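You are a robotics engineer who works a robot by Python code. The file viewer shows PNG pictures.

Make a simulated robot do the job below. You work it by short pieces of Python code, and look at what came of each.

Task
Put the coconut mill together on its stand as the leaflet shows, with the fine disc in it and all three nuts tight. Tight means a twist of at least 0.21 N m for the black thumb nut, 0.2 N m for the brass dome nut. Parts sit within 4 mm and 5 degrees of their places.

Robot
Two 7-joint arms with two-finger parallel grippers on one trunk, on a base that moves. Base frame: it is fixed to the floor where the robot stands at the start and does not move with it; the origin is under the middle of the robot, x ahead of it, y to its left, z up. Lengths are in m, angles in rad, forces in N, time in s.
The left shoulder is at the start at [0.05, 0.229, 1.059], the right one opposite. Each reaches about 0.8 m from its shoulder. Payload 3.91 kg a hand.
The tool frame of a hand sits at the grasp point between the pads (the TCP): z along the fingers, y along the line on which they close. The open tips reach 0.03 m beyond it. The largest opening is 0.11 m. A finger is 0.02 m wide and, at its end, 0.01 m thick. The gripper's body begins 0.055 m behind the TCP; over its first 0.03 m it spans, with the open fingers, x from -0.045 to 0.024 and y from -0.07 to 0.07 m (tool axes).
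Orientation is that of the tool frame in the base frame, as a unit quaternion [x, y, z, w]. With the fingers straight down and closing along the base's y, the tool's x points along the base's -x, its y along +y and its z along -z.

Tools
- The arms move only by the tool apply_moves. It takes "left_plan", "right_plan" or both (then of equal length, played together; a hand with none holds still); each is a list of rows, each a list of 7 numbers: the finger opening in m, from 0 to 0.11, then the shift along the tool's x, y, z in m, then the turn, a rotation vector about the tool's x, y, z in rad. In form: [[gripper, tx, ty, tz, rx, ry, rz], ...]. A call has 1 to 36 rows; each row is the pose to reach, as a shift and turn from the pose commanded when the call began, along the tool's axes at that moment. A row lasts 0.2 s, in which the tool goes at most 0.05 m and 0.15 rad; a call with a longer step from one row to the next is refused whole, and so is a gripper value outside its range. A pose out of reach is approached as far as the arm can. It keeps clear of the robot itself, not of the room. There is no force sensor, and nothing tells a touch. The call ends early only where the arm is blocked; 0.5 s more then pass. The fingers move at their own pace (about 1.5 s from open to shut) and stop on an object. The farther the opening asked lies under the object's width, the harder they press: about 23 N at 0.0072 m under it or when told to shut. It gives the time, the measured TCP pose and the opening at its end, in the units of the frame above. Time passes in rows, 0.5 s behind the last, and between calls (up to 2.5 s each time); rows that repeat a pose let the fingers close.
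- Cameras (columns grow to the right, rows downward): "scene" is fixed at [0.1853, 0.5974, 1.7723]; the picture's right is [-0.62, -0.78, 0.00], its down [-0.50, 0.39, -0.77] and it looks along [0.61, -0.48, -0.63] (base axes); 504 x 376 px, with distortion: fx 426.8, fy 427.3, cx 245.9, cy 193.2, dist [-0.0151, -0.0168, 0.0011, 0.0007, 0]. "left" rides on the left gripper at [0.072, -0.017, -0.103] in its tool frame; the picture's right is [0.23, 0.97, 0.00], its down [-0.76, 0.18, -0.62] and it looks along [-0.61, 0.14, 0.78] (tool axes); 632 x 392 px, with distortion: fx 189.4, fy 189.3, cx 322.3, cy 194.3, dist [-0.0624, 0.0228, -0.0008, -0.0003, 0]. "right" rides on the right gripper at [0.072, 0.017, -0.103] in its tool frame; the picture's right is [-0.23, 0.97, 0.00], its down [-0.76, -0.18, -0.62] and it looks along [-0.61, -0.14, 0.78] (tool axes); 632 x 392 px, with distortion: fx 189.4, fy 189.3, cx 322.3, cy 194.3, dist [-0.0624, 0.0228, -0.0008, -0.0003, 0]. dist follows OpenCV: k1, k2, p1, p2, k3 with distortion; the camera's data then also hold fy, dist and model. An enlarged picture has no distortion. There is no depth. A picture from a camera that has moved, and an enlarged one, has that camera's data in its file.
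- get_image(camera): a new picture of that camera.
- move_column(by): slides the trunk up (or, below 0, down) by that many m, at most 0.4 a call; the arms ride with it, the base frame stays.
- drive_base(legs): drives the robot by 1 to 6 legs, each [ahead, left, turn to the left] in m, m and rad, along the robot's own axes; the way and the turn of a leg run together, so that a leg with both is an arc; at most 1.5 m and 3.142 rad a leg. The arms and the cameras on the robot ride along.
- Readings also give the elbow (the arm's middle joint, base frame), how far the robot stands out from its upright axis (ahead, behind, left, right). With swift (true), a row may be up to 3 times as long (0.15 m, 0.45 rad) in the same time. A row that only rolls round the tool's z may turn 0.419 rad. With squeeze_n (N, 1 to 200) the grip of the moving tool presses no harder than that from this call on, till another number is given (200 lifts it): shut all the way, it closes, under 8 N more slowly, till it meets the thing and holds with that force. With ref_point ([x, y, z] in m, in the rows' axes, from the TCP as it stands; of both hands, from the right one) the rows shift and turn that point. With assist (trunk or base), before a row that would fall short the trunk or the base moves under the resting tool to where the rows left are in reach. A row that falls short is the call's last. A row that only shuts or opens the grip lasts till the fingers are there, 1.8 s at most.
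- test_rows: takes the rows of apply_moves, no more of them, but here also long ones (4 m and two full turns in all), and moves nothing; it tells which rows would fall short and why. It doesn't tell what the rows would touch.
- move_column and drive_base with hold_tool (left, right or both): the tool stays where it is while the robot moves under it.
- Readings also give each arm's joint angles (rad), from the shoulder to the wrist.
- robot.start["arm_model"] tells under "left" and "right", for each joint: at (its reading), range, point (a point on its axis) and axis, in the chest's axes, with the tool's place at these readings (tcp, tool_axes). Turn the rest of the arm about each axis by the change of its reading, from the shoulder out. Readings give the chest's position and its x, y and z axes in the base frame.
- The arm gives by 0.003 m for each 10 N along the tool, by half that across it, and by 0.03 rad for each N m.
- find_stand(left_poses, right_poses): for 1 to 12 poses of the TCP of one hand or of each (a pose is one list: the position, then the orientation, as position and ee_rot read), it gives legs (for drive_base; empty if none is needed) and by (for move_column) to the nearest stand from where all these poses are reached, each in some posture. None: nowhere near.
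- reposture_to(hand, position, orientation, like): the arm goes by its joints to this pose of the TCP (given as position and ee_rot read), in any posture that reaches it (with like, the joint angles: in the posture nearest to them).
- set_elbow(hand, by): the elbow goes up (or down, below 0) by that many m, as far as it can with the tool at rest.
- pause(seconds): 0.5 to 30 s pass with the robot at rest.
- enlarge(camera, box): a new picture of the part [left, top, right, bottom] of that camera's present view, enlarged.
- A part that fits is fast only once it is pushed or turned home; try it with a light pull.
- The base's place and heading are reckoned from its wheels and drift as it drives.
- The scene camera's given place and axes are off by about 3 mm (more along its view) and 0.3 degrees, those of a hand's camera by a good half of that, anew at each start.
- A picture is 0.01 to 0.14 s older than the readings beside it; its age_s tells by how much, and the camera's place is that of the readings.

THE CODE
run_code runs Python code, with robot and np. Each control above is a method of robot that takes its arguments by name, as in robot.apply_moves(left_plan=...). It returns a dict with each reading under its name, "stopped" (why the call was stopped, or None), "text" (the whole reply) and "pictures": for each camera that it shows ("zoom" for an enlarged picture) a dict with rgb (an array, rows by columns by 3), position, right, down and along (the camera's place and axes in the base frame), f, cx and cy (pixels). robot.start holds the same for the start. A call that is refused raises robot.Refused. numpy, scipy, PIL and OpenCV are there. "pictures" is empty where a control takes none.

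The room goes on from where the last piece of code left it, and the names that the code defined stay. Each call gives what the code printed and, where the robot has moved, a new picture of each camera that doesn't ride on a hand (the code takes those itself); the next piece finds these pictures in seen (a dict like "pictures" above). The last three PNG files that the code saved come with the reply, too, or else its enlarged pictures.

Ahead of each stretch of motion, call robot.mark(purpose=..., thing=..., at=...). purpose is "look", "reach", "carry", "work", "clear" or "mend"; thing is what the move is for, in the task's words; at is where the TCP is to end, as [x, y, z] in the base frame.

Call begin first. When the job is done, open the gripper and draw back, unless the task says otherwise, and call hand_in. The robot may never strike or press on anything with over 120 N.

Request:
begin()

```text
The code runs in /workdir/runs/start0.
time_s: 0.0
left_position: [0.4124, 0.3864, 1.2479]
left_ee_rot: [0.001, 1.0, 0.0, 0.0]
left_gripper_width: 0.11
left_joint angles: [-0.325, 2.508, 0.606, 1.056, 2.351, -2.011, 0.119]
left_elbow: [0.1461, 0.402, 1.2995]
right_position: [0.4155, -0.0362, 1.2682]
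right_ee_rot: [0.001, 1.0, 0.001, 0.001]
right_gripper_width: 0.11
right_joint angles: [2.569, 0.033, -1.977, 0.831, -0.597, 2.011, -2.328]
right_elbow: [0.2264, -0.2207, 1.318]
trunk travel left (down, up): [-0.279, 0.224]
robot x, y, heading: [-0.0027, -0.0021, -0.003]
stands out: [0.463, 0.295, 0.475, 0.295]
chest position: [-0.0005, -0.0003, 1.0598]
chest axes: [[1.0, 0.0, 0.0], [0.0, 1.0, 0.0], [0.0, 0.0, 1.0]]
at 0 s; pictures: scene
```

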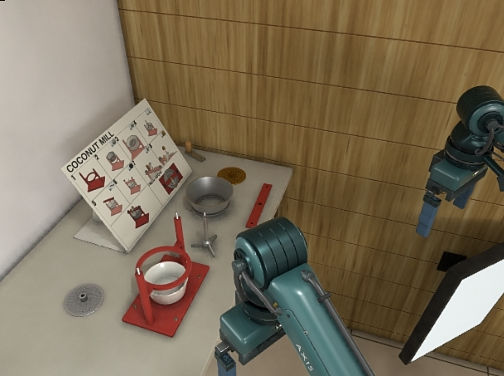

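```python
from PIL import Image
import os
print(robot.start.keys())
print(robot.start['arm_model'])
def save(p,name,scale=1):
    im=Image.fromarray(np.asarray(p['rgb']).astype(np.uint8))
    if scale!=1: im=im.resize((int(im.width*scale),int(im.height*scale)),Image.LANCZOS)
    im.save(name)
r=robot.enlarge(camera='scene',box=[55,90,200,255]); p=r['pictures']['zoom']; print({k:v for k,v in p.items() if k!='rgb'},p['rgb'].shape); save(p,'leaf.png')
for c in ['left','right']:
    r=robot.get_image(camera=c); p=r['pictures'][c]; print({k:v for k,v in p.items() if k!='rgb'}); save(p,c+'.png',2)
```

```text
dict_keys(['stopped', 'text', 'time_s', 'left_position', 'left_ee_rot', 'left_gripper_width', 'left_joint angles', 'left_elbow', 'right_position', 'right_ee_rot', 'right_gripper_width', 'right_joint angles', 'right_elbow', 'trunk travel left (down, up)', 'robot x, y, heading', 'stands out', 'chest position', 'chest axes', 'pictures', 'arm_model'])
{'left': {'at': [-0.32446, 2.50734, 0.60493, 1.0568, 2.35096, -2.0101, 0.11903], 'range': [[-1.15192, 2.96706], [-0.40143, 2.56563], [-2.56563, 2.56563], [0.03491, 2.51327], [-2.86234, 2.86234], [-2.00713, 2.00713], [-3.00197, 3.00197]], 'point': [[0.05, 0.1646, 0.0], [0.05, 0.229, 0.0], [0.0739, 0.2841, 0.071], [0.1473, 0.4035, 0.2378], [0.2294, 0.408, 0.2914], [0.4127, 0.3861, 0.3781], [0.4127, 0.3861, 0.3231]], 'axis': [[0.0, -1.0, 0.0], [0.9478, 0.0, -0.3188], [-0.2568, -0.5925, -0.7635], [0.3837, 0.6626, -0.6432], [-0.8987, 0.1076, -0.4252], [-0.1188, -0.9929, -0.0001], [0.0, -0.0001, 1.0]], 'slides': [False, False, False, False, False, False, False], 'tcp': [0.4127, 0.3861, 0.1881], 'tool_axes': [[-1.0, 0.0001, 0.0], [0.0001, 1.0, 0.0001], [0.0, 0.0001, -1.0]]}, 'right': {'at': [2.56947, 0.03316, -1.97728, 0.83165, -0.59673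, 2.00992, -2.32844], 'range': [[-1.15192, 2.96706], [-0.40143, 2.56563], [-2.56563, 2.56563], [0.03491, 2.51327], [-2.86234, 2.86234], [-2.00713, 2.00713], [-3.00197, 3.00197]], 'point': [[0.05, -0.1646, 0.0], [0.05, -0.229, 0.0], [0.1003, -0.2321, 0.0781], [0.2247, -0.2209, 0.2567], [0.2878, -0.1708, 0.3126], [0.4148, -0.0369, 0.3997], [0.4148, -0.0368, 0.3447]], 'axis': [[0.0, -1.0, 0.0], [0.8407, 0.0, -0.5415], [0.5412, -0.0331, 0.8403], [-0.7651, 0.3952, 0.5084], [0.6224, 0.6562, 0.4267], [-0.7256, 0.6881, 0.0002], [0.0011, 0.0014, -1.0]], 'slides': [False, False, False, False, False, False, False], 'tcp': [0.415, -0.0366, 0.2097], 'tool_axes': [[-1.0, 0.0012, -0.0011], [0.0012, 1.0, 0.0014], [0.0011, 0.0014, -1.0]]}}
{'position': array([0.1853, 0.5974, 1.7723]), 'right': array([-0.6217, -0.7833,  0.    ]), 'down': array([-0.497 ,  0.3945, -0.7729]), 'along': array([ 0.6054, -0.4805, -0.6346]), 'f': 968.8, 'cx': 522.2, 'cy': 235.7, 'age_s': 0.107} (376, 504, 3)
{'position': array([0.3395, 0.3679, 1.3498]), 'right': array([-0.2284,  0.9736,  0.001 ]), 'down': array([0.7617, 0.1781, 0.6229]), 'along': array([ 0.6063,  0.1429, -0.7823]), 'f': 189.4, 'cx': 322.3, 'cy': 194.3, 'fy': 189.3, 'dist': array([-0.0624,  0.0228, -0.0008, -0.0003,  0.    ]), 'model': 'radial', 'age_s': 0.102}
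{'position': array([ 0.3418, -0.0202,  1.3722]), 'right': array([0.229 , 0.9735, 0.002 ]), 'down': array([ 0.7597, -0.1799,  0.6249]), 'along': array([ 0.6087, -0.1416, -0.7807]), 'f': 189.4, 'cx': 322.3, 'cy': 194.3, 'fy': 189.3, 'dist': array([-0.0624,  0.0228, -0.0008, -0.0003,  0.    ]), 'model': 'radial', 'age_s': 0.122}
at 0 s; pictures: leaf.png, left.png, right.png
```

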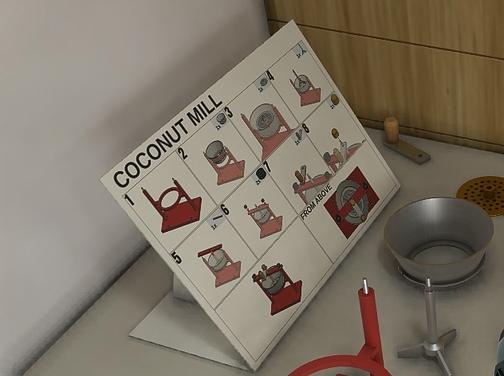

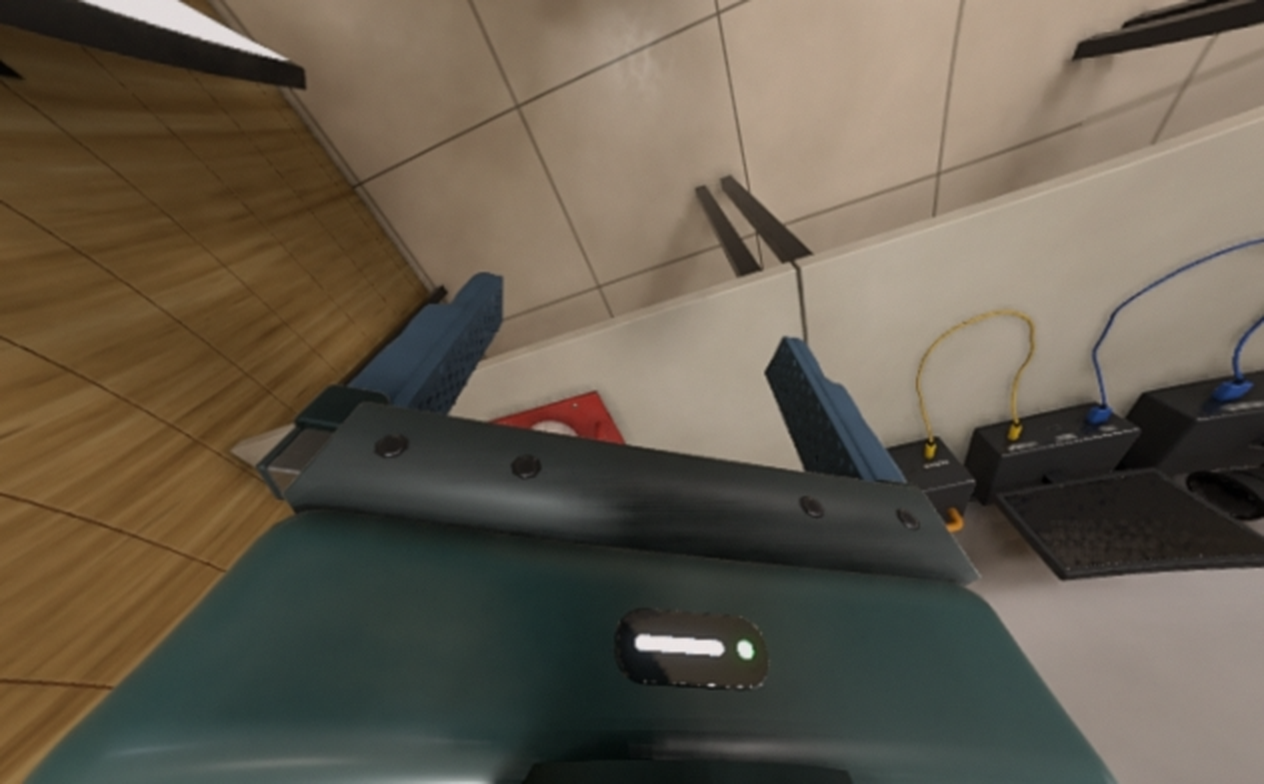

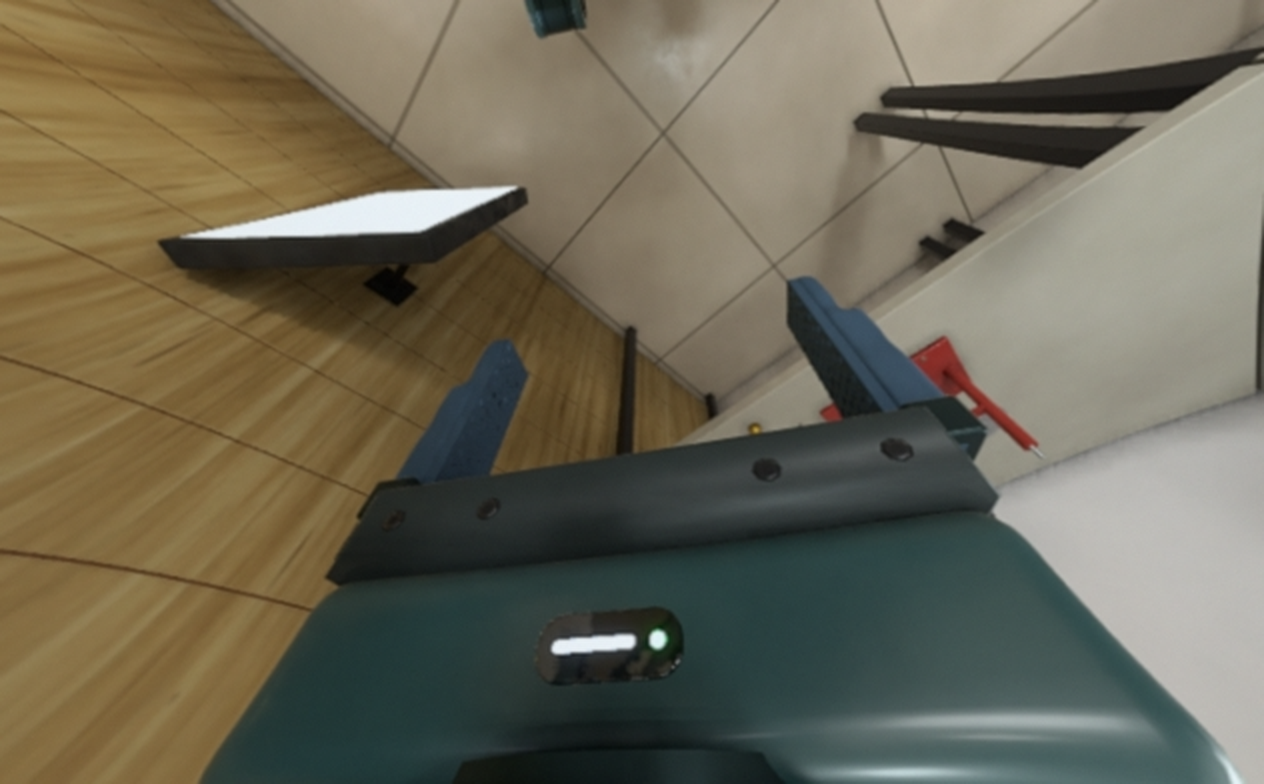

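```python
import cv2
def mosaic(cam,box,S=6):
    # undistorted mosaic at S x; returns image and a pinhole model
    l,t,r_,b=box
    out=None; meta=None
    W={'scene':(504,376)}.get(cam,(632,392))
    bw,bh=W[0]/S,W[1]/S
    tiles=[]
    for y in np.arange(t,b,bh*0.9):
        for x in np.arange(l,r_,bw*0.9):
            x0=min(x,W[0]-bw); y0=min(y,W[1]-bh)
            p=robot.enlarge(camera=cam,box=[float(x0),float(y0),float(x0+bw),float(y0+bh)])['pictures']['zoom']
            tiles.append(p)
    f=float(np.median([p['f'] for p in tiles]))
    # canvas coordinates relative to principal point
    xs=[];ys=[]
    for p in tiles:
        h,w=p['rgb'].shape[:2]; s=f/p['f']
        xs+=[-p['cx']*s,(w-p['cx'])*s]; ys+=[-p['cy']*s,(h-p['cy'])*s]
    x0,y0=min(xs),min(ys); Wd,Hd=int(max(xs)-x0),int(max(ys)-y0)
    out=np.zeros((Hd,Wd,3),np.uint8)
    for p in tiles:
        s=f/p['f']
        M=np.array([[s,0,-p['cx']*s-x0],[0,s,-p['cy']*s-y0]])
        im=cv2.warpAffine(np.asarray(p['rgb']).astype(np.uint8),M,(Wd,Hd),flags=cv2.INTER_LINEAR)
        m=cv2.warpAffine(np.ones(p['rgb'].shape[:2],np.uint8)*255,M,(Wd,Hd),flags=cv2.INTER_LINEAR)
        out[m==255]=im[m==255]
    q={k:tiles[0][k] for k in ['position','right','down','along']}
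    q.update(f=f,cx=-x0,cy=-y0,rgb=out)
    return q
M0=mosaic('scene',[55,90,300,340])
print({k:v for k,v in M0.items() if k!='rgb'},M0['rgb'].shape)
save(M0,'m0.png')
```

```text
{'position': array([0.1853, 0.5974, 1.7723]), 'right': array([-0.6217, -0.7833,  0.    ]), 'down': array([-0.497 ,  0.3945, -0.7729]), 'along': array([ 0.6054, -0.4805, -0.6346]), 'f': 2551.2, 'cx': 1150.9302329272648, 'cy': 621.4888177398315} (1720, 1870, 3)
at 0 s; pictures: m0.png
```

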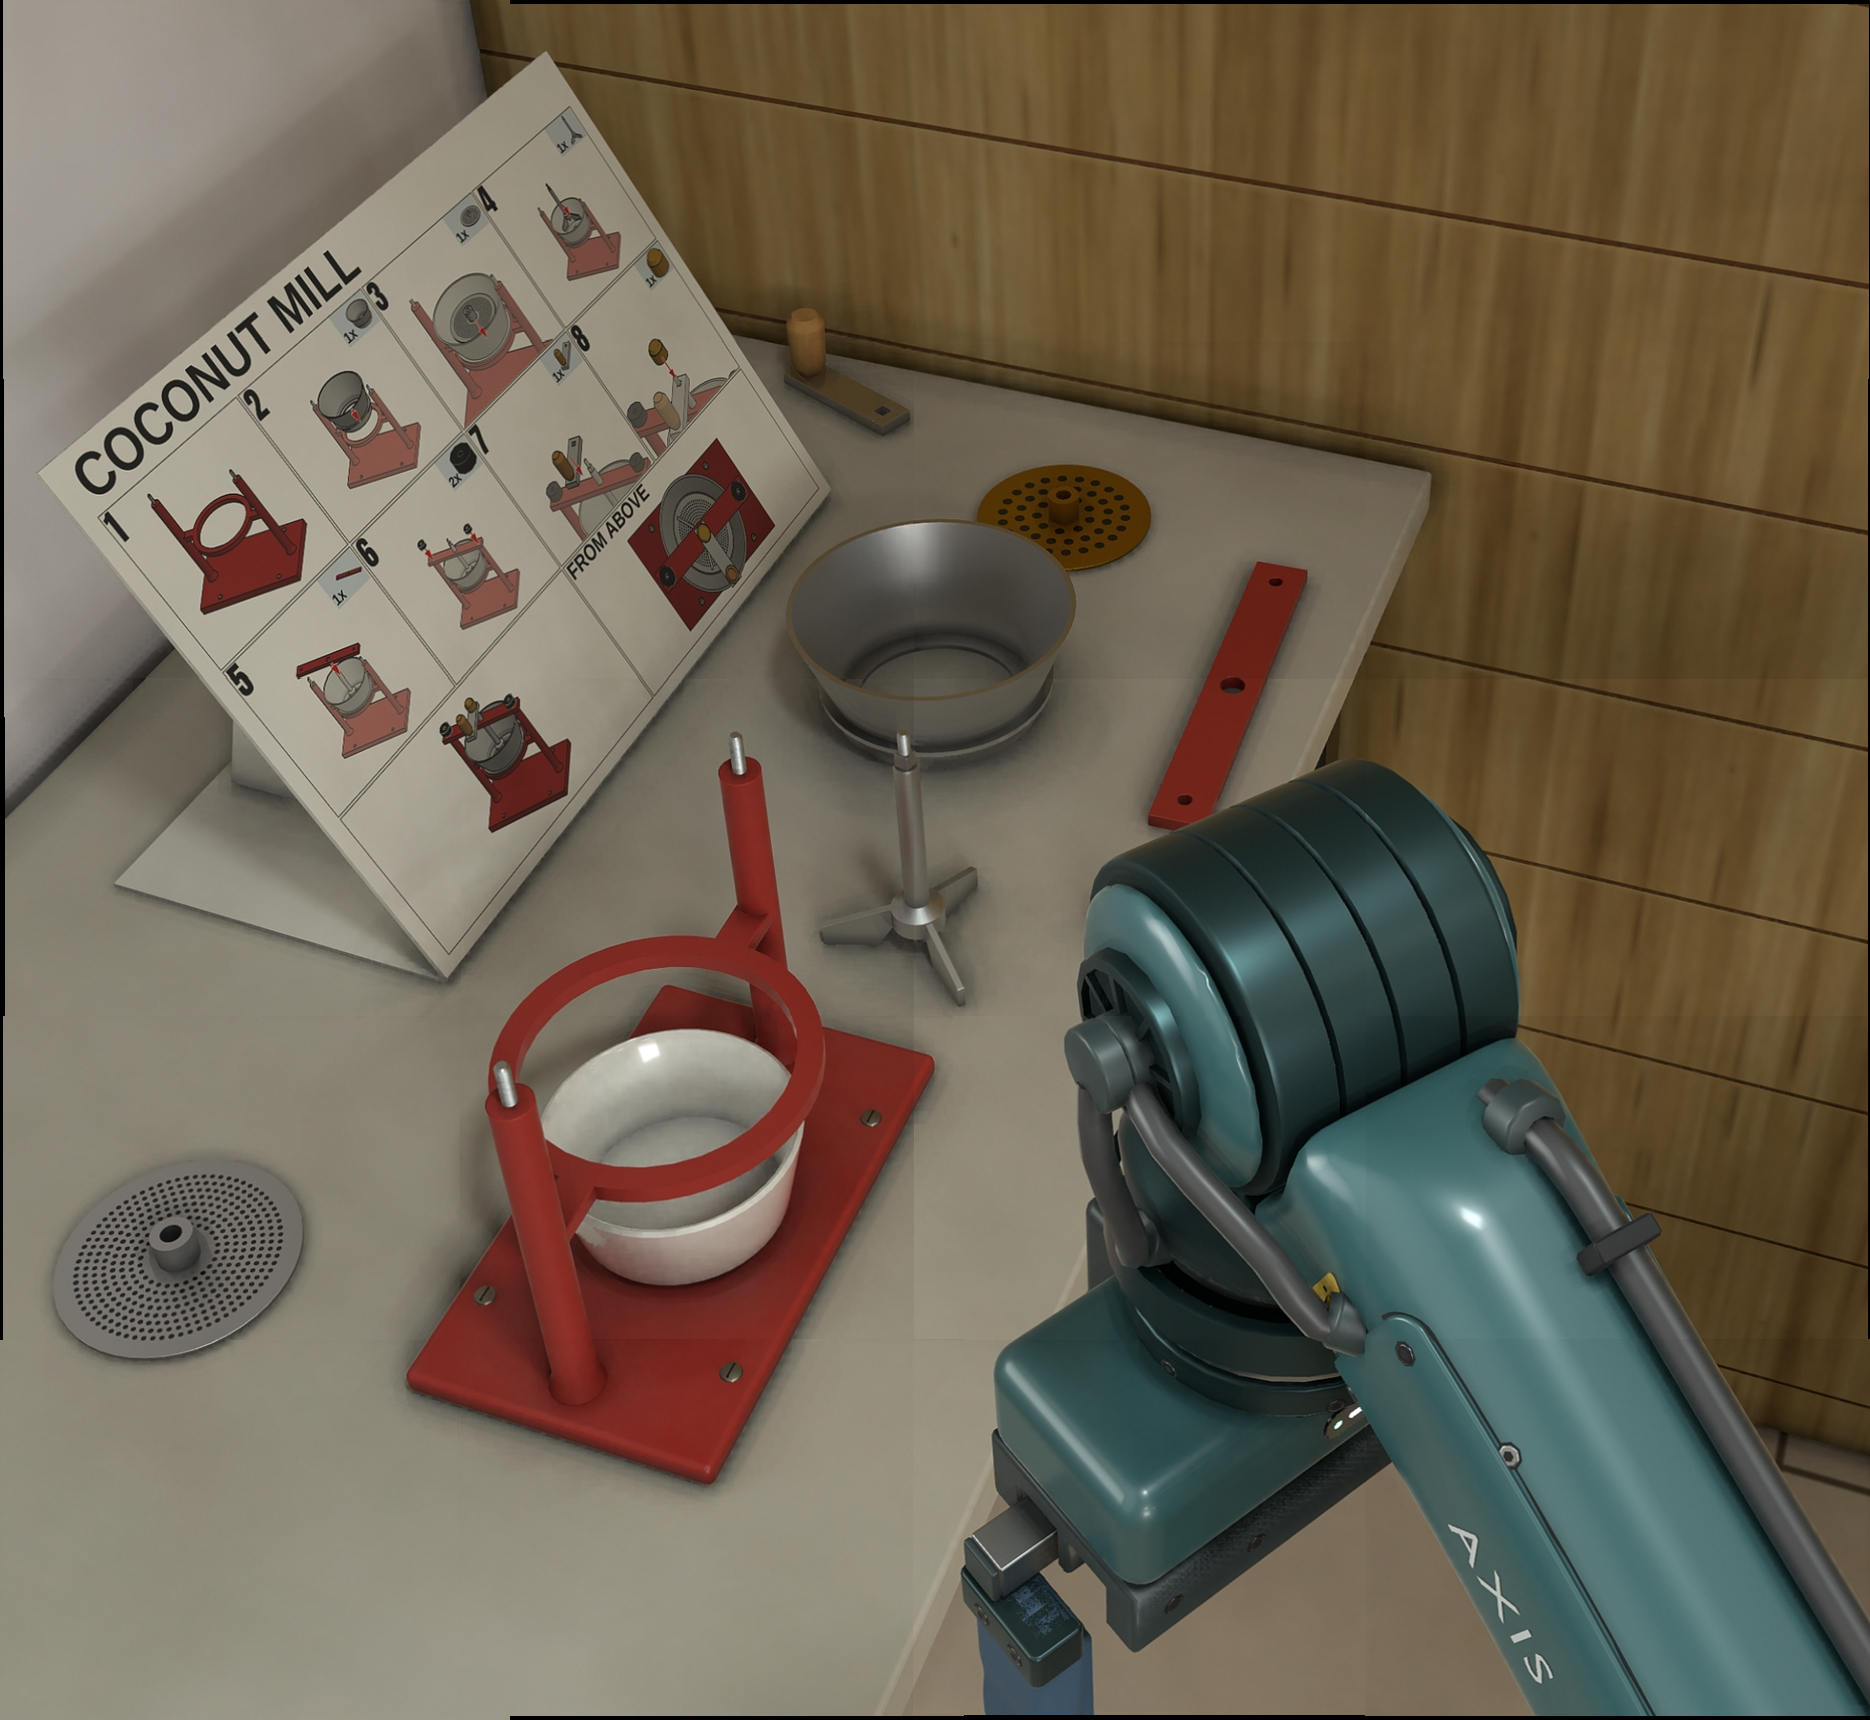

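```python
src=np.float32([[38,472],[547,52],[831,492],[447,978]])
dst=np.float32([[0,0],[1800,0],[1800,1400],[0,1400]])
H=cv2.getPerspectiveTransform(src,dst)
Image.fromarray(cv2.warpPerspective(M0['rgb'],H,(1800,1400),flags=cv2.INTER_CUBIC)).save('leaf.png')
p=robot.enlarge(camera='right',box=[340,160,550,290])['pictures']['zoom']; save(p,'r1.png',2); R0=p
p=robot.enlarge(camera='left',box=[200,150,350,243])['pictures']['zoom']; save(p,'l1.png',2); L0=p
```

```text
at 0 s; pictures: leaf.png, r1.png, l1.png
```

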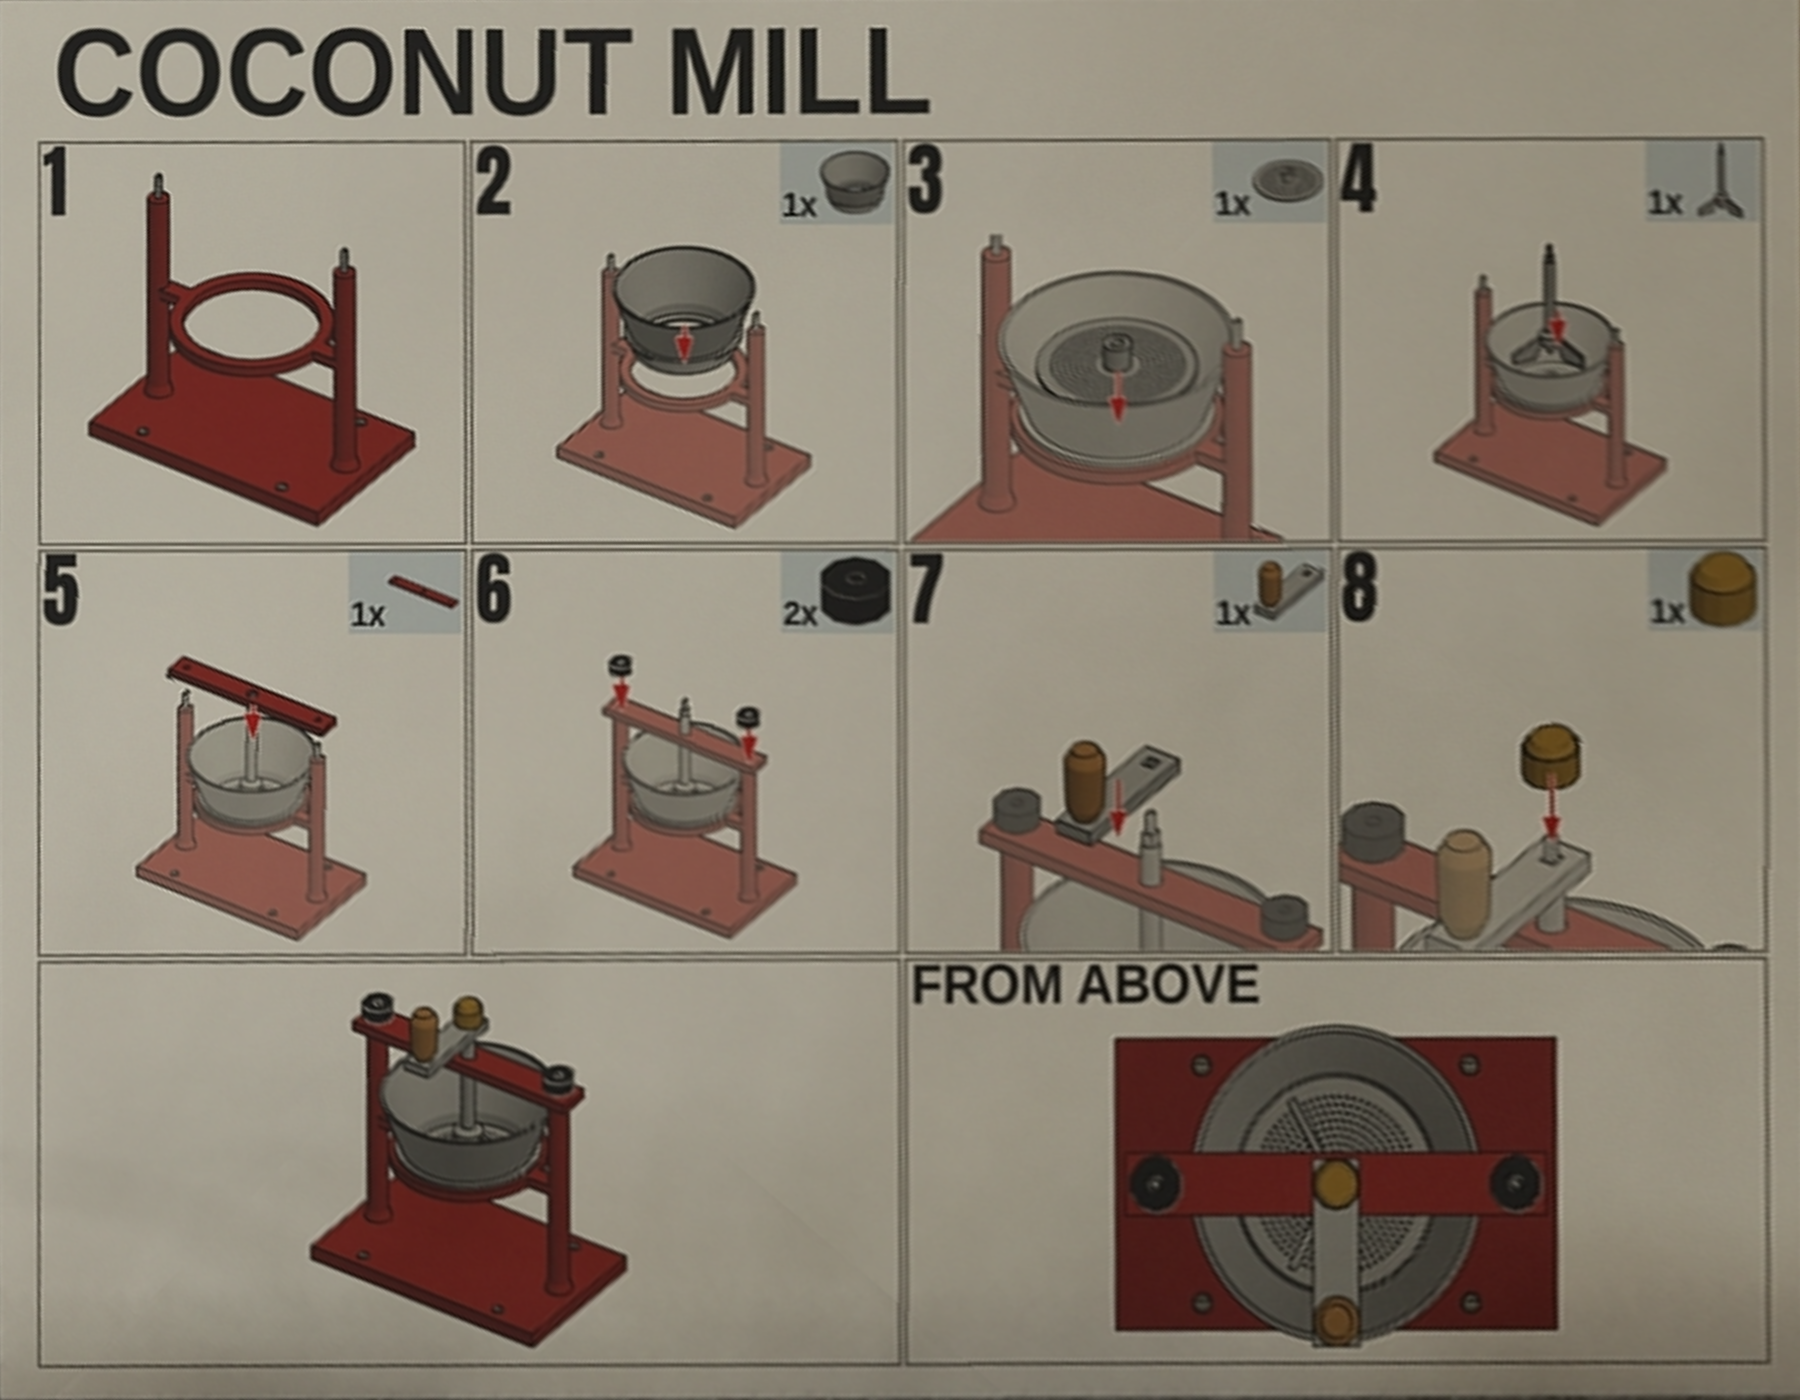

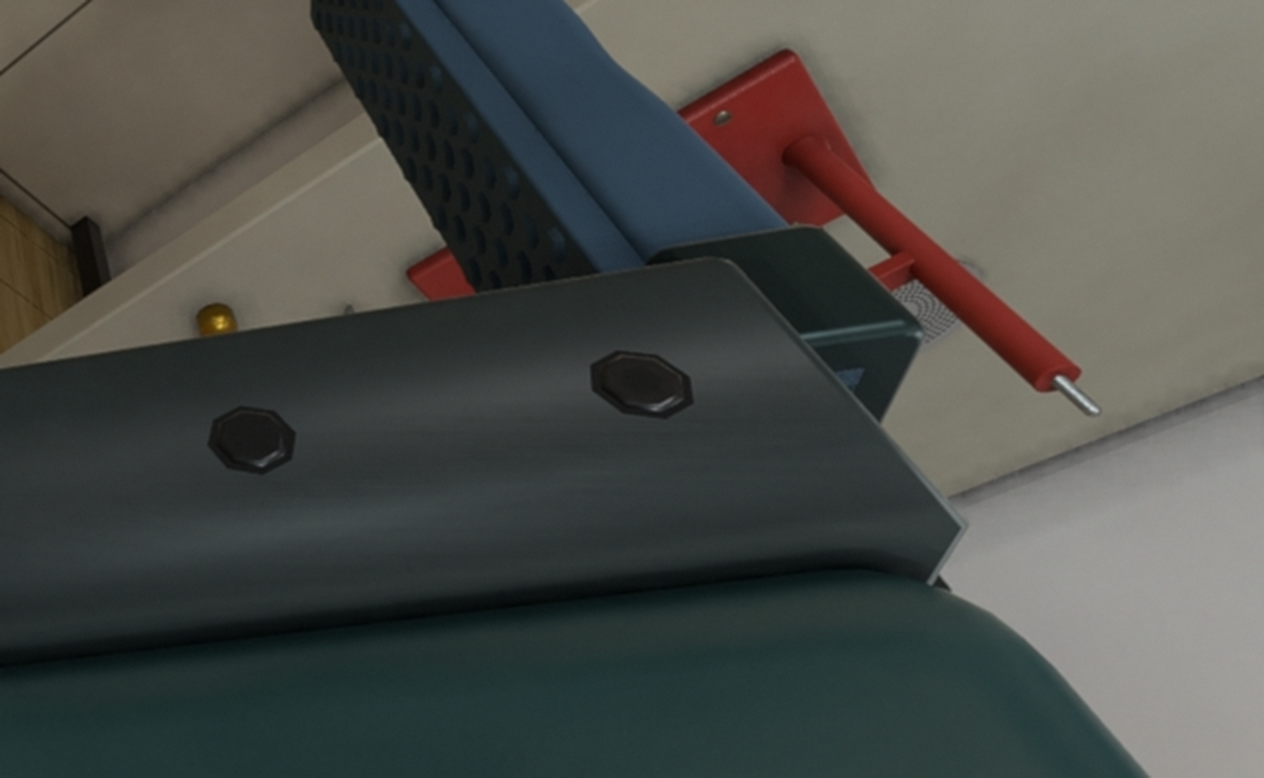

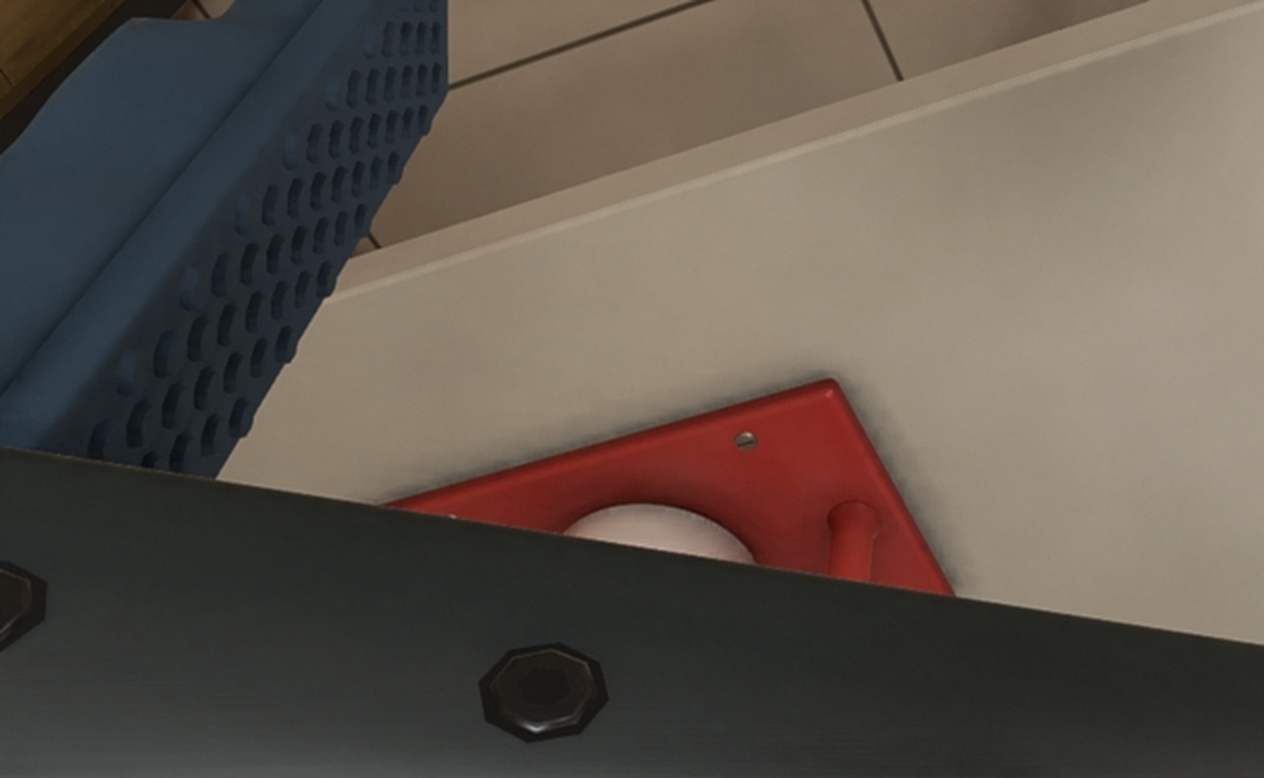

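```python
from scipy.spatial.transform import Rotation as Rot
np.set_printoptions(precision=4,suppress=True,linewidth=150)
def ray(p,u,v):
    x=(u-p['cx'])/p['f']; y=(v-p['cy'])/p.get('fy',p['f'])
    if 'dist' in p and p['dist'] is not None:
        K=np.eye(3); xy=cv2.undistortPoints(np.array([[[x,y]]],float),K,np.array(p['dist'],float))[0,0]; x,y=xy
    d=np.array(p['along'])+x*np.array(p['right'])+y*np.array(p['down'])
    return np.array(p['position'],float),d/np.linalg.norm(d)
def onz(p,u,v,z):
    o,d=ray(p,u,v); return o+d*(z-o[2])/d[2]
def tri(*obs):
    A=np.zeros((3,3));b=np.zeros(3);rs=[ray(*o) for o in obs]
    for o,d in rs:
        P=np.eye(3)-np.outer(d,d);A+=P;b+=P@o
    X=np.linalg.solve(A,b)
    return X,np.array([np.linalg.norm(np.cross(X-o,d)) for o,d in rs])
def proj(p,X):
    X=np.atleast_2d(X)-np.array(p['position'])
    z=X@p['along'];x=X@p['right']/z;y=X@p['down']/z
    if 'dist' in p and p['dist'] is not None:
        k1,k2,p1,p2,k3=p['dist'];r2=x*x+y*y;s=1+k1*r2+k2*r2*r2
        x,y=x*s+2*p1*x*y+p2*(r2+2*x*x),y*s+p1*(r2+2*y*y)+2*p2*x*y
    return np.stack([p['cx']+p['f']*x,p['cy']+p.get('fy',p['f'])*y],-1)
print('screw',tri((M0,730,1372),(R0,722/2,118/2),(L0,745/2,440/2)))
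print('corner',tri((M0,712,1472),(R0,790/2,55/2),(L0,830/2,386/2)))
print('stud tip',tri((M0,501,1066),(R0,1096/2,410/2)))
print('post top',tri((M0,509,1102),(R0,1056/2,379/2)))
print('corner2',tri((M0,932,1060),(R0,409/2,272/2)))
```

```text
screw (array([0.7767, 0.3498, 0.8685]), array([0.0021, 0.0029, 0.001 ]))
corner (array([0.744 , 0.3791, 0.8644]), array([0.0021, 0.0033, 0.0013]))
stud tip (array([0.8122, 0.4009, 1.0618]), array([0.0011, 0.0011]))
post top (array([0.8134, 0.4008, 1.0418]), array([0.0019, 0.0019]))
corner2 (array([0.8638, 0.1886, 0.8649]), array([0.0006, 0.0006]))
at 0 s; pictures: none, as the robot has not moved
```

```python
zt=0.854
for n,(u,v,z) in dict(edge1=(1425,472,zt),edge2=(1090,1215,zt),edge3=(875,1712,zt),wall1=(735,336,zt),back1=(5,820,zt),back2=(170,650,zt),
  pc1=(712,1472,.866),pc2=(932,1060,.866),pc3=(668,987,.866),pc4=(408,1378,.866),
  s1=(730,1372,.867),s2=(871,1117,.867),s3=(485,1295,.867),
  post1=(578,1378,.866),tip1=(501,1066,1.061),tip2=(736,735,1.061),ptop1=(509,1102,1.042),ptop2=(740,770,1.042),
  fine=(178,1259,zt+.002),coarse=(1064,517,zt+.002),rotor=(917,930,zt+0.01),hop=(936,690,zt),
  barh1=(1275,582,zt+.008),barh2=(1232,685,zt+.008),barh3=(1185,800,zt+.008),crankh=(884,411,zt+.006),crankk=(810,370,zt+.006),
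  leaf1=(447,978,zt),leaf2=(831,492,zt),leaf3=(115,884,zt)).items():
    print(n,onz(M0,u,v,z))
print('dome',onz(R0,216/2,318/2,zt+.01))
p=seen['scene'] if 'seen' in globals() and seen else robot.start['pictures']['scene']
Rr=robot.get_image(camera='right')['pictures']['right']; S0=robot.get_image(camera='scene')['pictures']['scene']
print('monitor',tri((S0,400,357),(Rr,524/2,190/2)))
print('monitor2',tri((S0,452,270),(Rr,435/2,245/2)))
print('monitor mount',tri((S0,450,260),(Rr,390/2,286/2)))
for u,v in [(490,228),(712,415),(220,10)]:
    print('wall base',onz(Rr,u/2,v/2,0.0))
print('leg',onz(Rr,630/2,330/2,0),onz(Rr,885/2,98/2,0),onz(Rr,858/2,122/2,0))
save(S0,'s.png',3)
```

```text
edge1 [ 1.07   -0.3185  0.854 ]
edge2 [0.7543 0.1802 0.854 ]
edge3 [0.6232 0.3812 0.854 ]
wall1 [ 1.4626 -0.0676  0.854 ]
back1 [1.3035 0.4679 0.854 ]
back2 [1.3829 0.3477 0.854 ]
pc1 [0.7406 0.3798 0.866 ]
pc2 [0.8624 0.1894 0.866 ]
pc3 [0.978  0.2622 0.866 ]
pc4 [0.8558 0.4553 0.866 ]
s1 [0.7753 0.3504 0.867 ]
s2 [0.8511 0.2306 0.867 ]
s3 [0.8724 0.4118 0.867 ]
post1 [0.8124 0.4006 0.866 ]
tip1 [0.8115 0.4012 1.061 ]
tip2 [0.913  0.2406 1.061 ]
ptop1 [0.8108 0.4017 1.042 ]
ptop2 [0.9124 0.2413 1.042 ]
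fine [0.9805 0.5053 0.856 ]
coarse [ 1.1685 -0.1168  0.856 ]
rotor [0.9367 0.1471 0.864 ]
hop [1.0883 0.0314 0.854 ]
barh1 [ 1.0374 -0.1697  0.862 ]
barh2 [ 0.9834 -0.0925  0.862 ]
barh3 [ 0.9286 -0.0151  0.862 ]
crankh [ 1.3223 -0.0916  0.86  ]
crankk [ 1.3901 -0.0801  0.86  ]
leaf1 [1.0602 0.3387 0.854 ]
leaf2 [ 1.2782 -0.0231  0.854 ]
leaf3 [1.2226 0.4407 0.854 ]
dome [0.8786 0.0684 0.864 ]
monitor (array([ 0.4709, -0.3585,  0.3213]), array([0.0088, 0.0088]))
monitor2 (array([ 0.435 , -0.3288,  0.8644]), array([0.0019, 0.0019]))
monitor mount (array([ 0.5393, -0.6405,  0.5954]), array([0.0029, 0.0029]))
wall base [ 0.5837 -0.6318  0.    ]
wall base [1.6507 0.0161 0.    ]
wall base [-0.0699 -1.0552  0.    ]
leg [ 1.0957 -0.2567  0.    ] [0.5066 0.673  0.    ] [0.5506 0.6007 0.    ]
at 0 s; pictures: s.png
```

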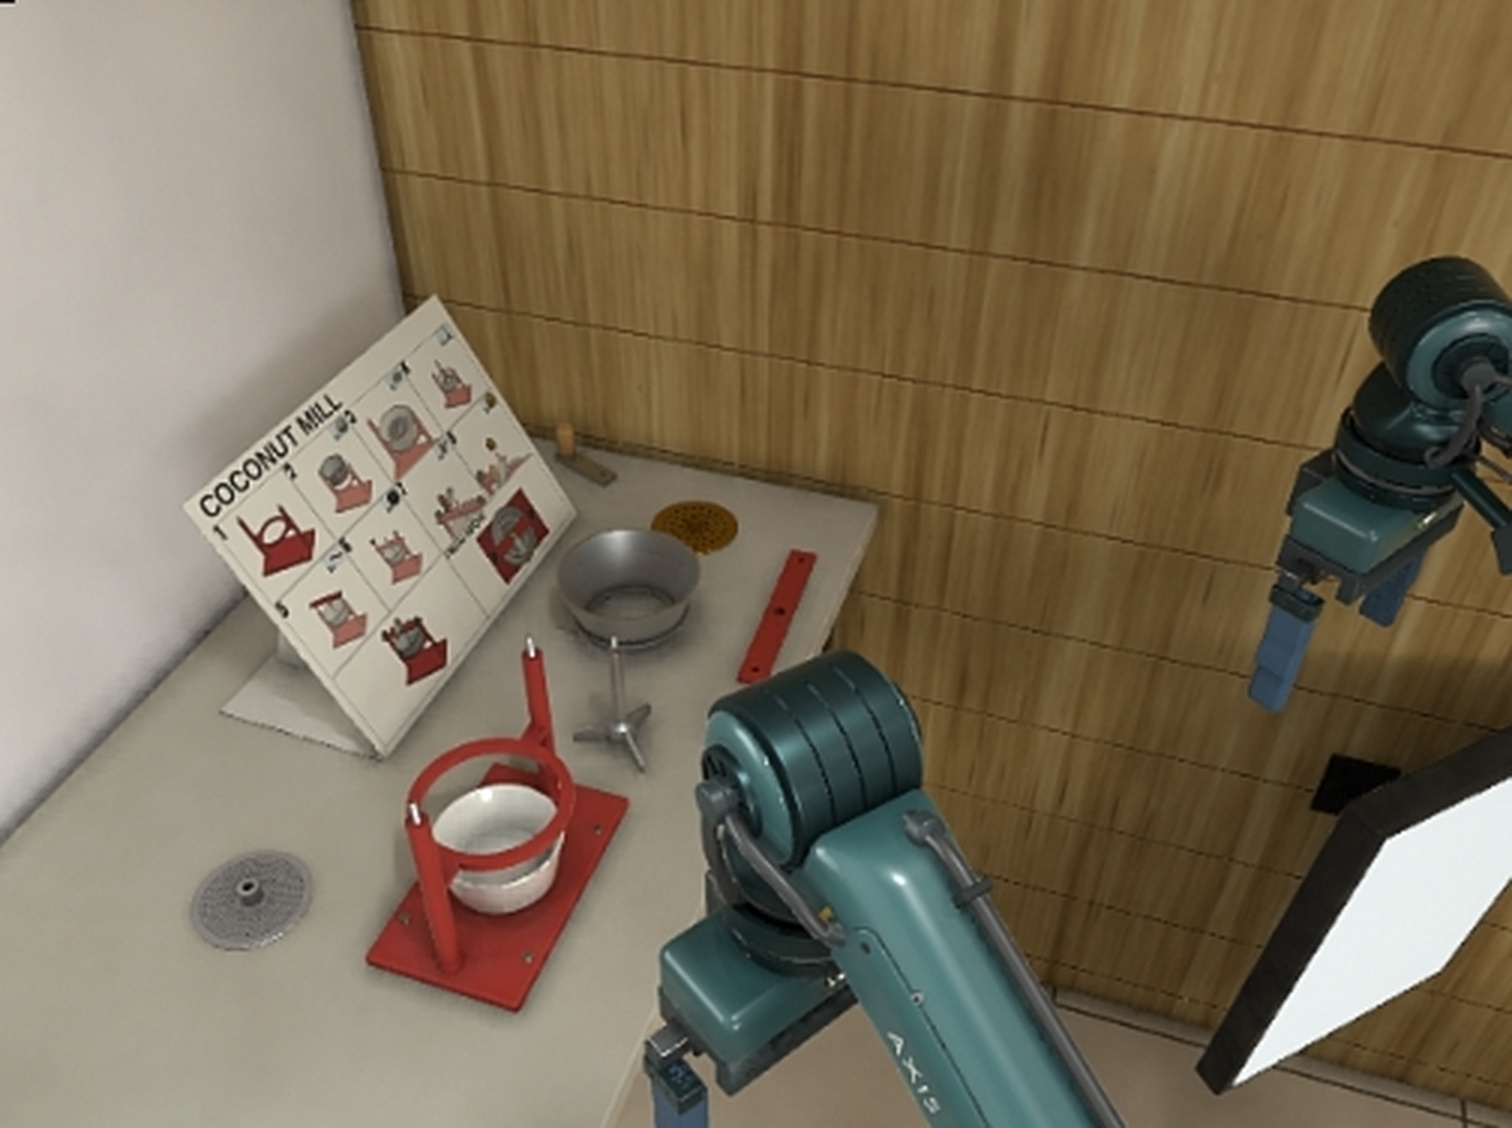

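```python
TH=np.arctan2(0.538,0.843)
U=np.array([np.cos(TH),np.sin(TH),0]);V=np.array([-np.sin(TH),np.cos(TH),0]);Z=np.array([0,0,1.])
def W(u,v,z): return u*U+v*V+z*Z
def uv(X): X=np.asarray(X); return np.stack([X@U,X@V,X@Z],-1)
def Rdown(yaw):  # yaw relative to table frame; 0 = camera on the robot's side
    return Rot.from_euler('z',TH+yaw)*Rot.from_quat([0,1,0,0])
AM=robot.start['arm_model']
def fk(hand,q):
    m=AM[hand]; R=np.eye(3); t=np.zeros(3); pts=[]; axs=[]
    for i in range(7):
        p=np.array(m['point'][i]);a=np.array(m['axis'][i]);a=a/np.linalg.norm(a)
        pts.append(R@p+t);axs.append(R@a)
        Ri=Rot.from_rotvec(a*(q[i]-m['at'][i])).as_matrix()
        t=R@(p-Ri@p)+t; R=R@Ri
    T=np.array(m['tool_axes']).T
    return R@np.array(m['tcp'])+t,R@T,np.array(pts),np.array(axs)
def pose(u,v,z,yaw): return list(W(u,v,z))+list(Rdown(yaw).as_quat())
r=robot.find_stand(left_poses=[pose(1.098,-0.102,0.89,0),pose(0.9,-0.193,1.12,0),pose(.9,-.098,1.08,0)],
  right_poses=[pose(0.865,-0.559,0.93,1.57),pose(0.83,-0.193,1.12,1.57),pose(0.869,-0.38,0.98,0),pose(0.779,-0.607,0.885,1.57),pose(.9,-.193,1.15,0)])
print(r['text'])
r=robot.find_stand(left_poses=[pose(1.098,-0.102,0.89,0),pose(0.9,-0.193,1.12,0),pose(.9,-.098,1.08,0)],
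  right_poses=[pose(0.865,-0.559,0.93,1.57),pose(0.83,-0.193,1.12,1.57),pose(0.869,-0.38,0.98,0),pose(0.779,-0.607,0.885,1.57),pose(.9,-.193,1.15,0),pose(1.1,-.78,0.9,0)])
print(r['text'])
r=robot.test_rows(right_plan=[[0.11,0,-0.1,0.2,0,0,0]]); print(r)
print(robot.start['text'])
```

```text
legs: [[0.525, 0.225, 0.0], [0.0, 0.0, 0.262]]
by: 0.0
legs: [[0.675, 0.0, 0.0], [0.0, 0.0, 0.524]]
by: 0.2
{'stopped': None, 'text': 'every row is in reach', 'every row is in reach': '', 'pictures': {}}
time_s: 0.0
left_position: [0.4124, 0.3864, 1.2479]
left_ee_rot: [0.001, 1.0, 0.0, 0.0]
left_gripper_width: 0.11
left_joint angles: [-0.325, 2.508, 0.606, 1.056, 2.351, -2.011, 0.119]
left_elbow: [0.1461, 0.402, 1.2995]
right_position: [0.4155, -0.0362, 1.2682]
right_ee_rot: [0.001, 1.0, 0.001, 0.001]
right_gripper_width: 0.11
right_joint angles: [2.569, 0.033, -1.977, 0.831, -0.597, 2.011, -2.328]
right_elbow: [0.2264, -0.2207, 1.318]
trunk travel left (down, up): [-0.279, 0.224]
robot x, y, heading: [-0.0027, -0.0021, -0.003]
stands out: [0.463, 0.295, 0.475, 0.295]
chest position: [-0.0005, -0.0003, 1.0598]
chest axes: [[1.0, 0.0, 0.0], [0.0, 1.0, 0.0], [0.0, 0.0, 1.0]]
at 0 s; pictures: scene
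```

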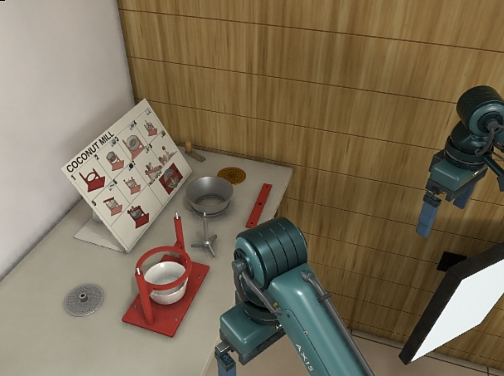

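```python
from scipy.optimize import least_squares
def jac(hand,q):
    p,R,pts,axs=fk(hand,q)
    return p,R,np.vstack([np.cross(axs,p-pts).T,axs.T]),pts
def ik_step(hand,q,p,R,n=60):
    lim=np.array(AM[hand]['range']); q=np.array(q,float)
    for k in range(n):
        pp,RR,J,pts=jac(hand,q)
        e=np.r_[p-pp,Rot.from_matrix(R@RR.T).as_rotvec()]
        if np.linalg.norm(e)<1e-5: break
        act=np.ones(7,bool)
        for _ in range(3):
            Jw=J*act; dq=Jw.T@np.linalg.solve(Jw@Jw.T+1e-4*np.eye(6),e)
            bad=((q<=lim[:,0]+1e-6)&(dq<0))|((q>=lim[:,1]-1e-6)&(dq>0))
            if not bad.any(): break
            act&=~bad
        s=np.abs(dq).max()
        if s>0.2: dq*=0.2/s
        q=np.clip(q+dq,lim[:,0],lim[:,1])
    pp,RR,_,_=fk(hand,q)
    return q,np.linalg.norm(np.r_[p-pp,0.2*Rot.from_matrix(R@RR.T).as_rotvec()])
def sols(hand,P,R,chest,Rc,N=60,seed=0):
    rng=np.random.default_rng(seed); lim=np.array(AM[hand]['range']); out=[]
    for k in range(N):
        q,e=ik_step(hand,rng.uniform(lim[:,0],lim[:,1]),Rc.T@(P-chest),Rc.T@R)
        if e<1e-3:
            el=chest+Rc@fk(hand,q)[2][3]; out.append((np.minimum(q-lim[:,0],lim[:,1]-q).min(),q,uv(el)))
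    out.sort(key=lambda x:-x[0]); return out
chest=W(0.54,-0.32,1.26);Rc=Rot.from_euler('z',TH).as_matrix()
for hand,u,v,z,yaw in [('left',1.098,-.102,.89,0),('left',.9,-.193,1.03,0),('left',.9,-.098,1.08,0),('right',.865,-.559,.93,1.57),('right',.83,-.193,1.1,1.57),('right',.9,-.193,1.15,0),('right',.9,-.288,1.08,0),('right',.779,-.607,.885,1.57)]:
    s=sols(hand,W(u,v,z),Rdown(yaw).as_matrix(),chest,Rc)
    print(hand,u,v,z,yaw,len(s))
    for x in s[:16:4]: print('   ',round(x[0],2),x[1].round(2),x[2].round(2))
```

```text
left 1.098 -0.102 0.89 0 23
    0.7 [ 1.38  0.51 -1.86  1.11  1.59 -1.15  0.63] [0.86 0.04 1.2 ]
    0.49 [ 1.32  0.52 -1.74  1.11 -1.64  1.21 -2.52] [0.86 0.05 1.19]
    0.27 [ 0.74  0.24 -0.45  1.11  0.47 -1.73  0.28] [ 0.81 -0.03  1.05]
    0.21 [ 1.61  0.38 -2.36  1.11 -1.13  0.91 -2.58] [0.88 0.01 1.26]
left 0.9 -0.193 1.03 0 22
    0.38 [ 2.    0.58 -2.19  2.14  1.69 -1.08  1.41] [0.84 0.07 1.36]
    0.22 [ 2.13  0.49 -2.34  2.14  1.79 -0.93  1.38] [0.84 0.04 1.4 ]
    0.12 [ 1.02  0.65 -1.11  2.14  1.26 -1.88  1.34] [0.81 0.08 1.13]
    0.03 [ 0.92  0.6  -0.99  2.14  1.19 -1.98  1.3 ] [0.81 0.07 1.11]
left 0.9 -0.098 1.08 0 22
    0.31 [ 1.57  1.05 -1.53  2.21 -1.55  1.6  -1.99] [0.76 0.17 1.26]
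    0.22 [ 2.26  0.9  -2.34  2.21 -1.34  1.18 -2.04] [0.76 0.14 1.38]
    0.1 [ 2.36  0.83 -2.46  2.21  1.86 -1.09  1.07] [0.76 0.13 1.4 ]
    0.01 [ 0.94  0.89 -0.79  2.21  1.4  -2.    1.13] [0.76 0.14 1.15]
right 0.865 -0.559 0.93 1.57 19
    0.3 [ 0.64  1.05 -1.04  2.21 -2.09  1.57  2.61] [ 0.7  -0.81  1.13]
    0.22 [ 0.31  0.88 -0.63  2.21 -2.23  1.79  2.47] [ 0.67 -0.78  1.07]
    0.17 [ 1.8   0.95 -2.39  2.21  1.27 -0.99 -0.27] [ 0.78 -0.79  1.29]
    0.01 [-1.08  2.49  0.37  2.21 -1.79  0.65  2.99] [ 0.82 -0.73  1.36]
right 0.83 -0.193 1.1 1.57 15
    0.16 [ 2.23 -0.25 -1.97  1.71  2.24 -1.02  0.05] [ 0.83 -0.46  1.44]
    0.13 [ 1.39 -0.17 -1.34  1.71 -1.71  1.85 -2.87] [ 0.89 -0.48  1.21]
    0.04 [ 1.27 -0.2  -1.25  1.71 -1.83  1.97 -2.9 ] [ 0.88 -0.47  1.18]
    0.01 [ 1.24 -0.21 -1.23  1.71  1.28 -2.    0.24] [ 0.88 -0.47  1.17]
right 0.9 -0.193 1.15 0 16
    0.29 [ 1.82 -0.12 -1.57  1.47 -1.32  1.57 -1.55] [ 0.89 -0.49  1.34]
    0.25 [ 2.1  -0.16 -1.85  1.47  2.15 -1.3   1.47] [ 0.85 -0.48  1.41]
    0.2 [ 1.59 -0.14 -1.33  1.47  1.56 -1.81  1.62] [ 0.89 -0.49  1.27]
    0.1 [ 1.49 -0.17 -1.24  1.47  1.45 -1.91  1.61] [ 0.89 -0.48  1.24]
right 0.9 -0.288 1.08 0 18
    0.54 [ 1.93  0.14 -1.89  1.82  1.86 -1.24  1.58] [ 0.88 -0.57  1.36]
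    0.33 [ 1.49  0.19 -1.46  1.82 -1.62  1.68 -1.51] [ 0.9  -0.59  1.24]
    0.22 [ 1.39  0.17 -1.36  1.82 -1.7   1.79 -1.52] [ 0.89 -0.58  1.21]
    0.13 [ 1.3   0.15 -1.28  1.82  1.37 -1.88  1.6 ] [ 0.89 -0.58  1.18]
right 0.779 -0.607 0.885 1.57 19
    0.16 [ 1.29  1.33 -2.1   2.36 -2.25  1.09  2.79] [ 0.67 -0.85  1.22]
    0.16 [-0.35  0.92 -0.21  2.36 -2.42  1.63  2.28] [ 0.54 -0.79  1.07]
    0.15 [-0.4   0.53  0.01  2.36 -2.63  1.86  1.95] [ 0.5  -0.7   1.01]
    0.0 [-1.15  2.51  0.04  2.36 -2.53  0.52 -2.7 ] [ 0.83 -0.73  1.34]
at 0 s; pictures: none, as the robot has not moved
```

```python
Ll=robot.get_image(camera='left')['pictures']['left']
for a,b in [((304,68),(524,190)),((304,88),(526,203))]:
    X,e=tri((Ll,a[0]/2,a[1]/2),(Rr,b[0]/2,b[1]/2)); print(uv(X),e)
X,e=tri((Ll,304/2,68/2),(Rr,524/2,190/2),(S0,1232/3,1088/3));print(uv(X),e)
X,e=tri((Rr,435/2,236/2),(S0,1392/3,838/3));print(uv(X),e)
X,e=tri((Rr,388/2,192/2),(S0,1440/3,972/3));print(uv(X),e)
print(uv(onz(Rr,550/2,35/2,0.03)), onz(Rr,550/2,35/2,0.03))
p=robot.enlarge(camera='right',box=[70,0,380,190])['pictures']['zoom']; save(p,'r1.png',2)
```

```text
[ 0.1898 -0.5635  0.2831] [0.0036 0.0036]
[ 0.2148 -0.585   0.2933] [0.0006 0.0006]
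[ 0.1852 -0.557   0.3008] [0.0082 0.0093 0.0151]
[ 0.1709 -0.4968  0.8603] [0.012 0.012]
[-0.0584 -0.7812  0.3487] [0.0086 0.0086]
[ 0.01   -0.2823  0.03  ] [ 0.1603 -0.2326  0.03  ]
at 0 s; pictures: r1.png
```

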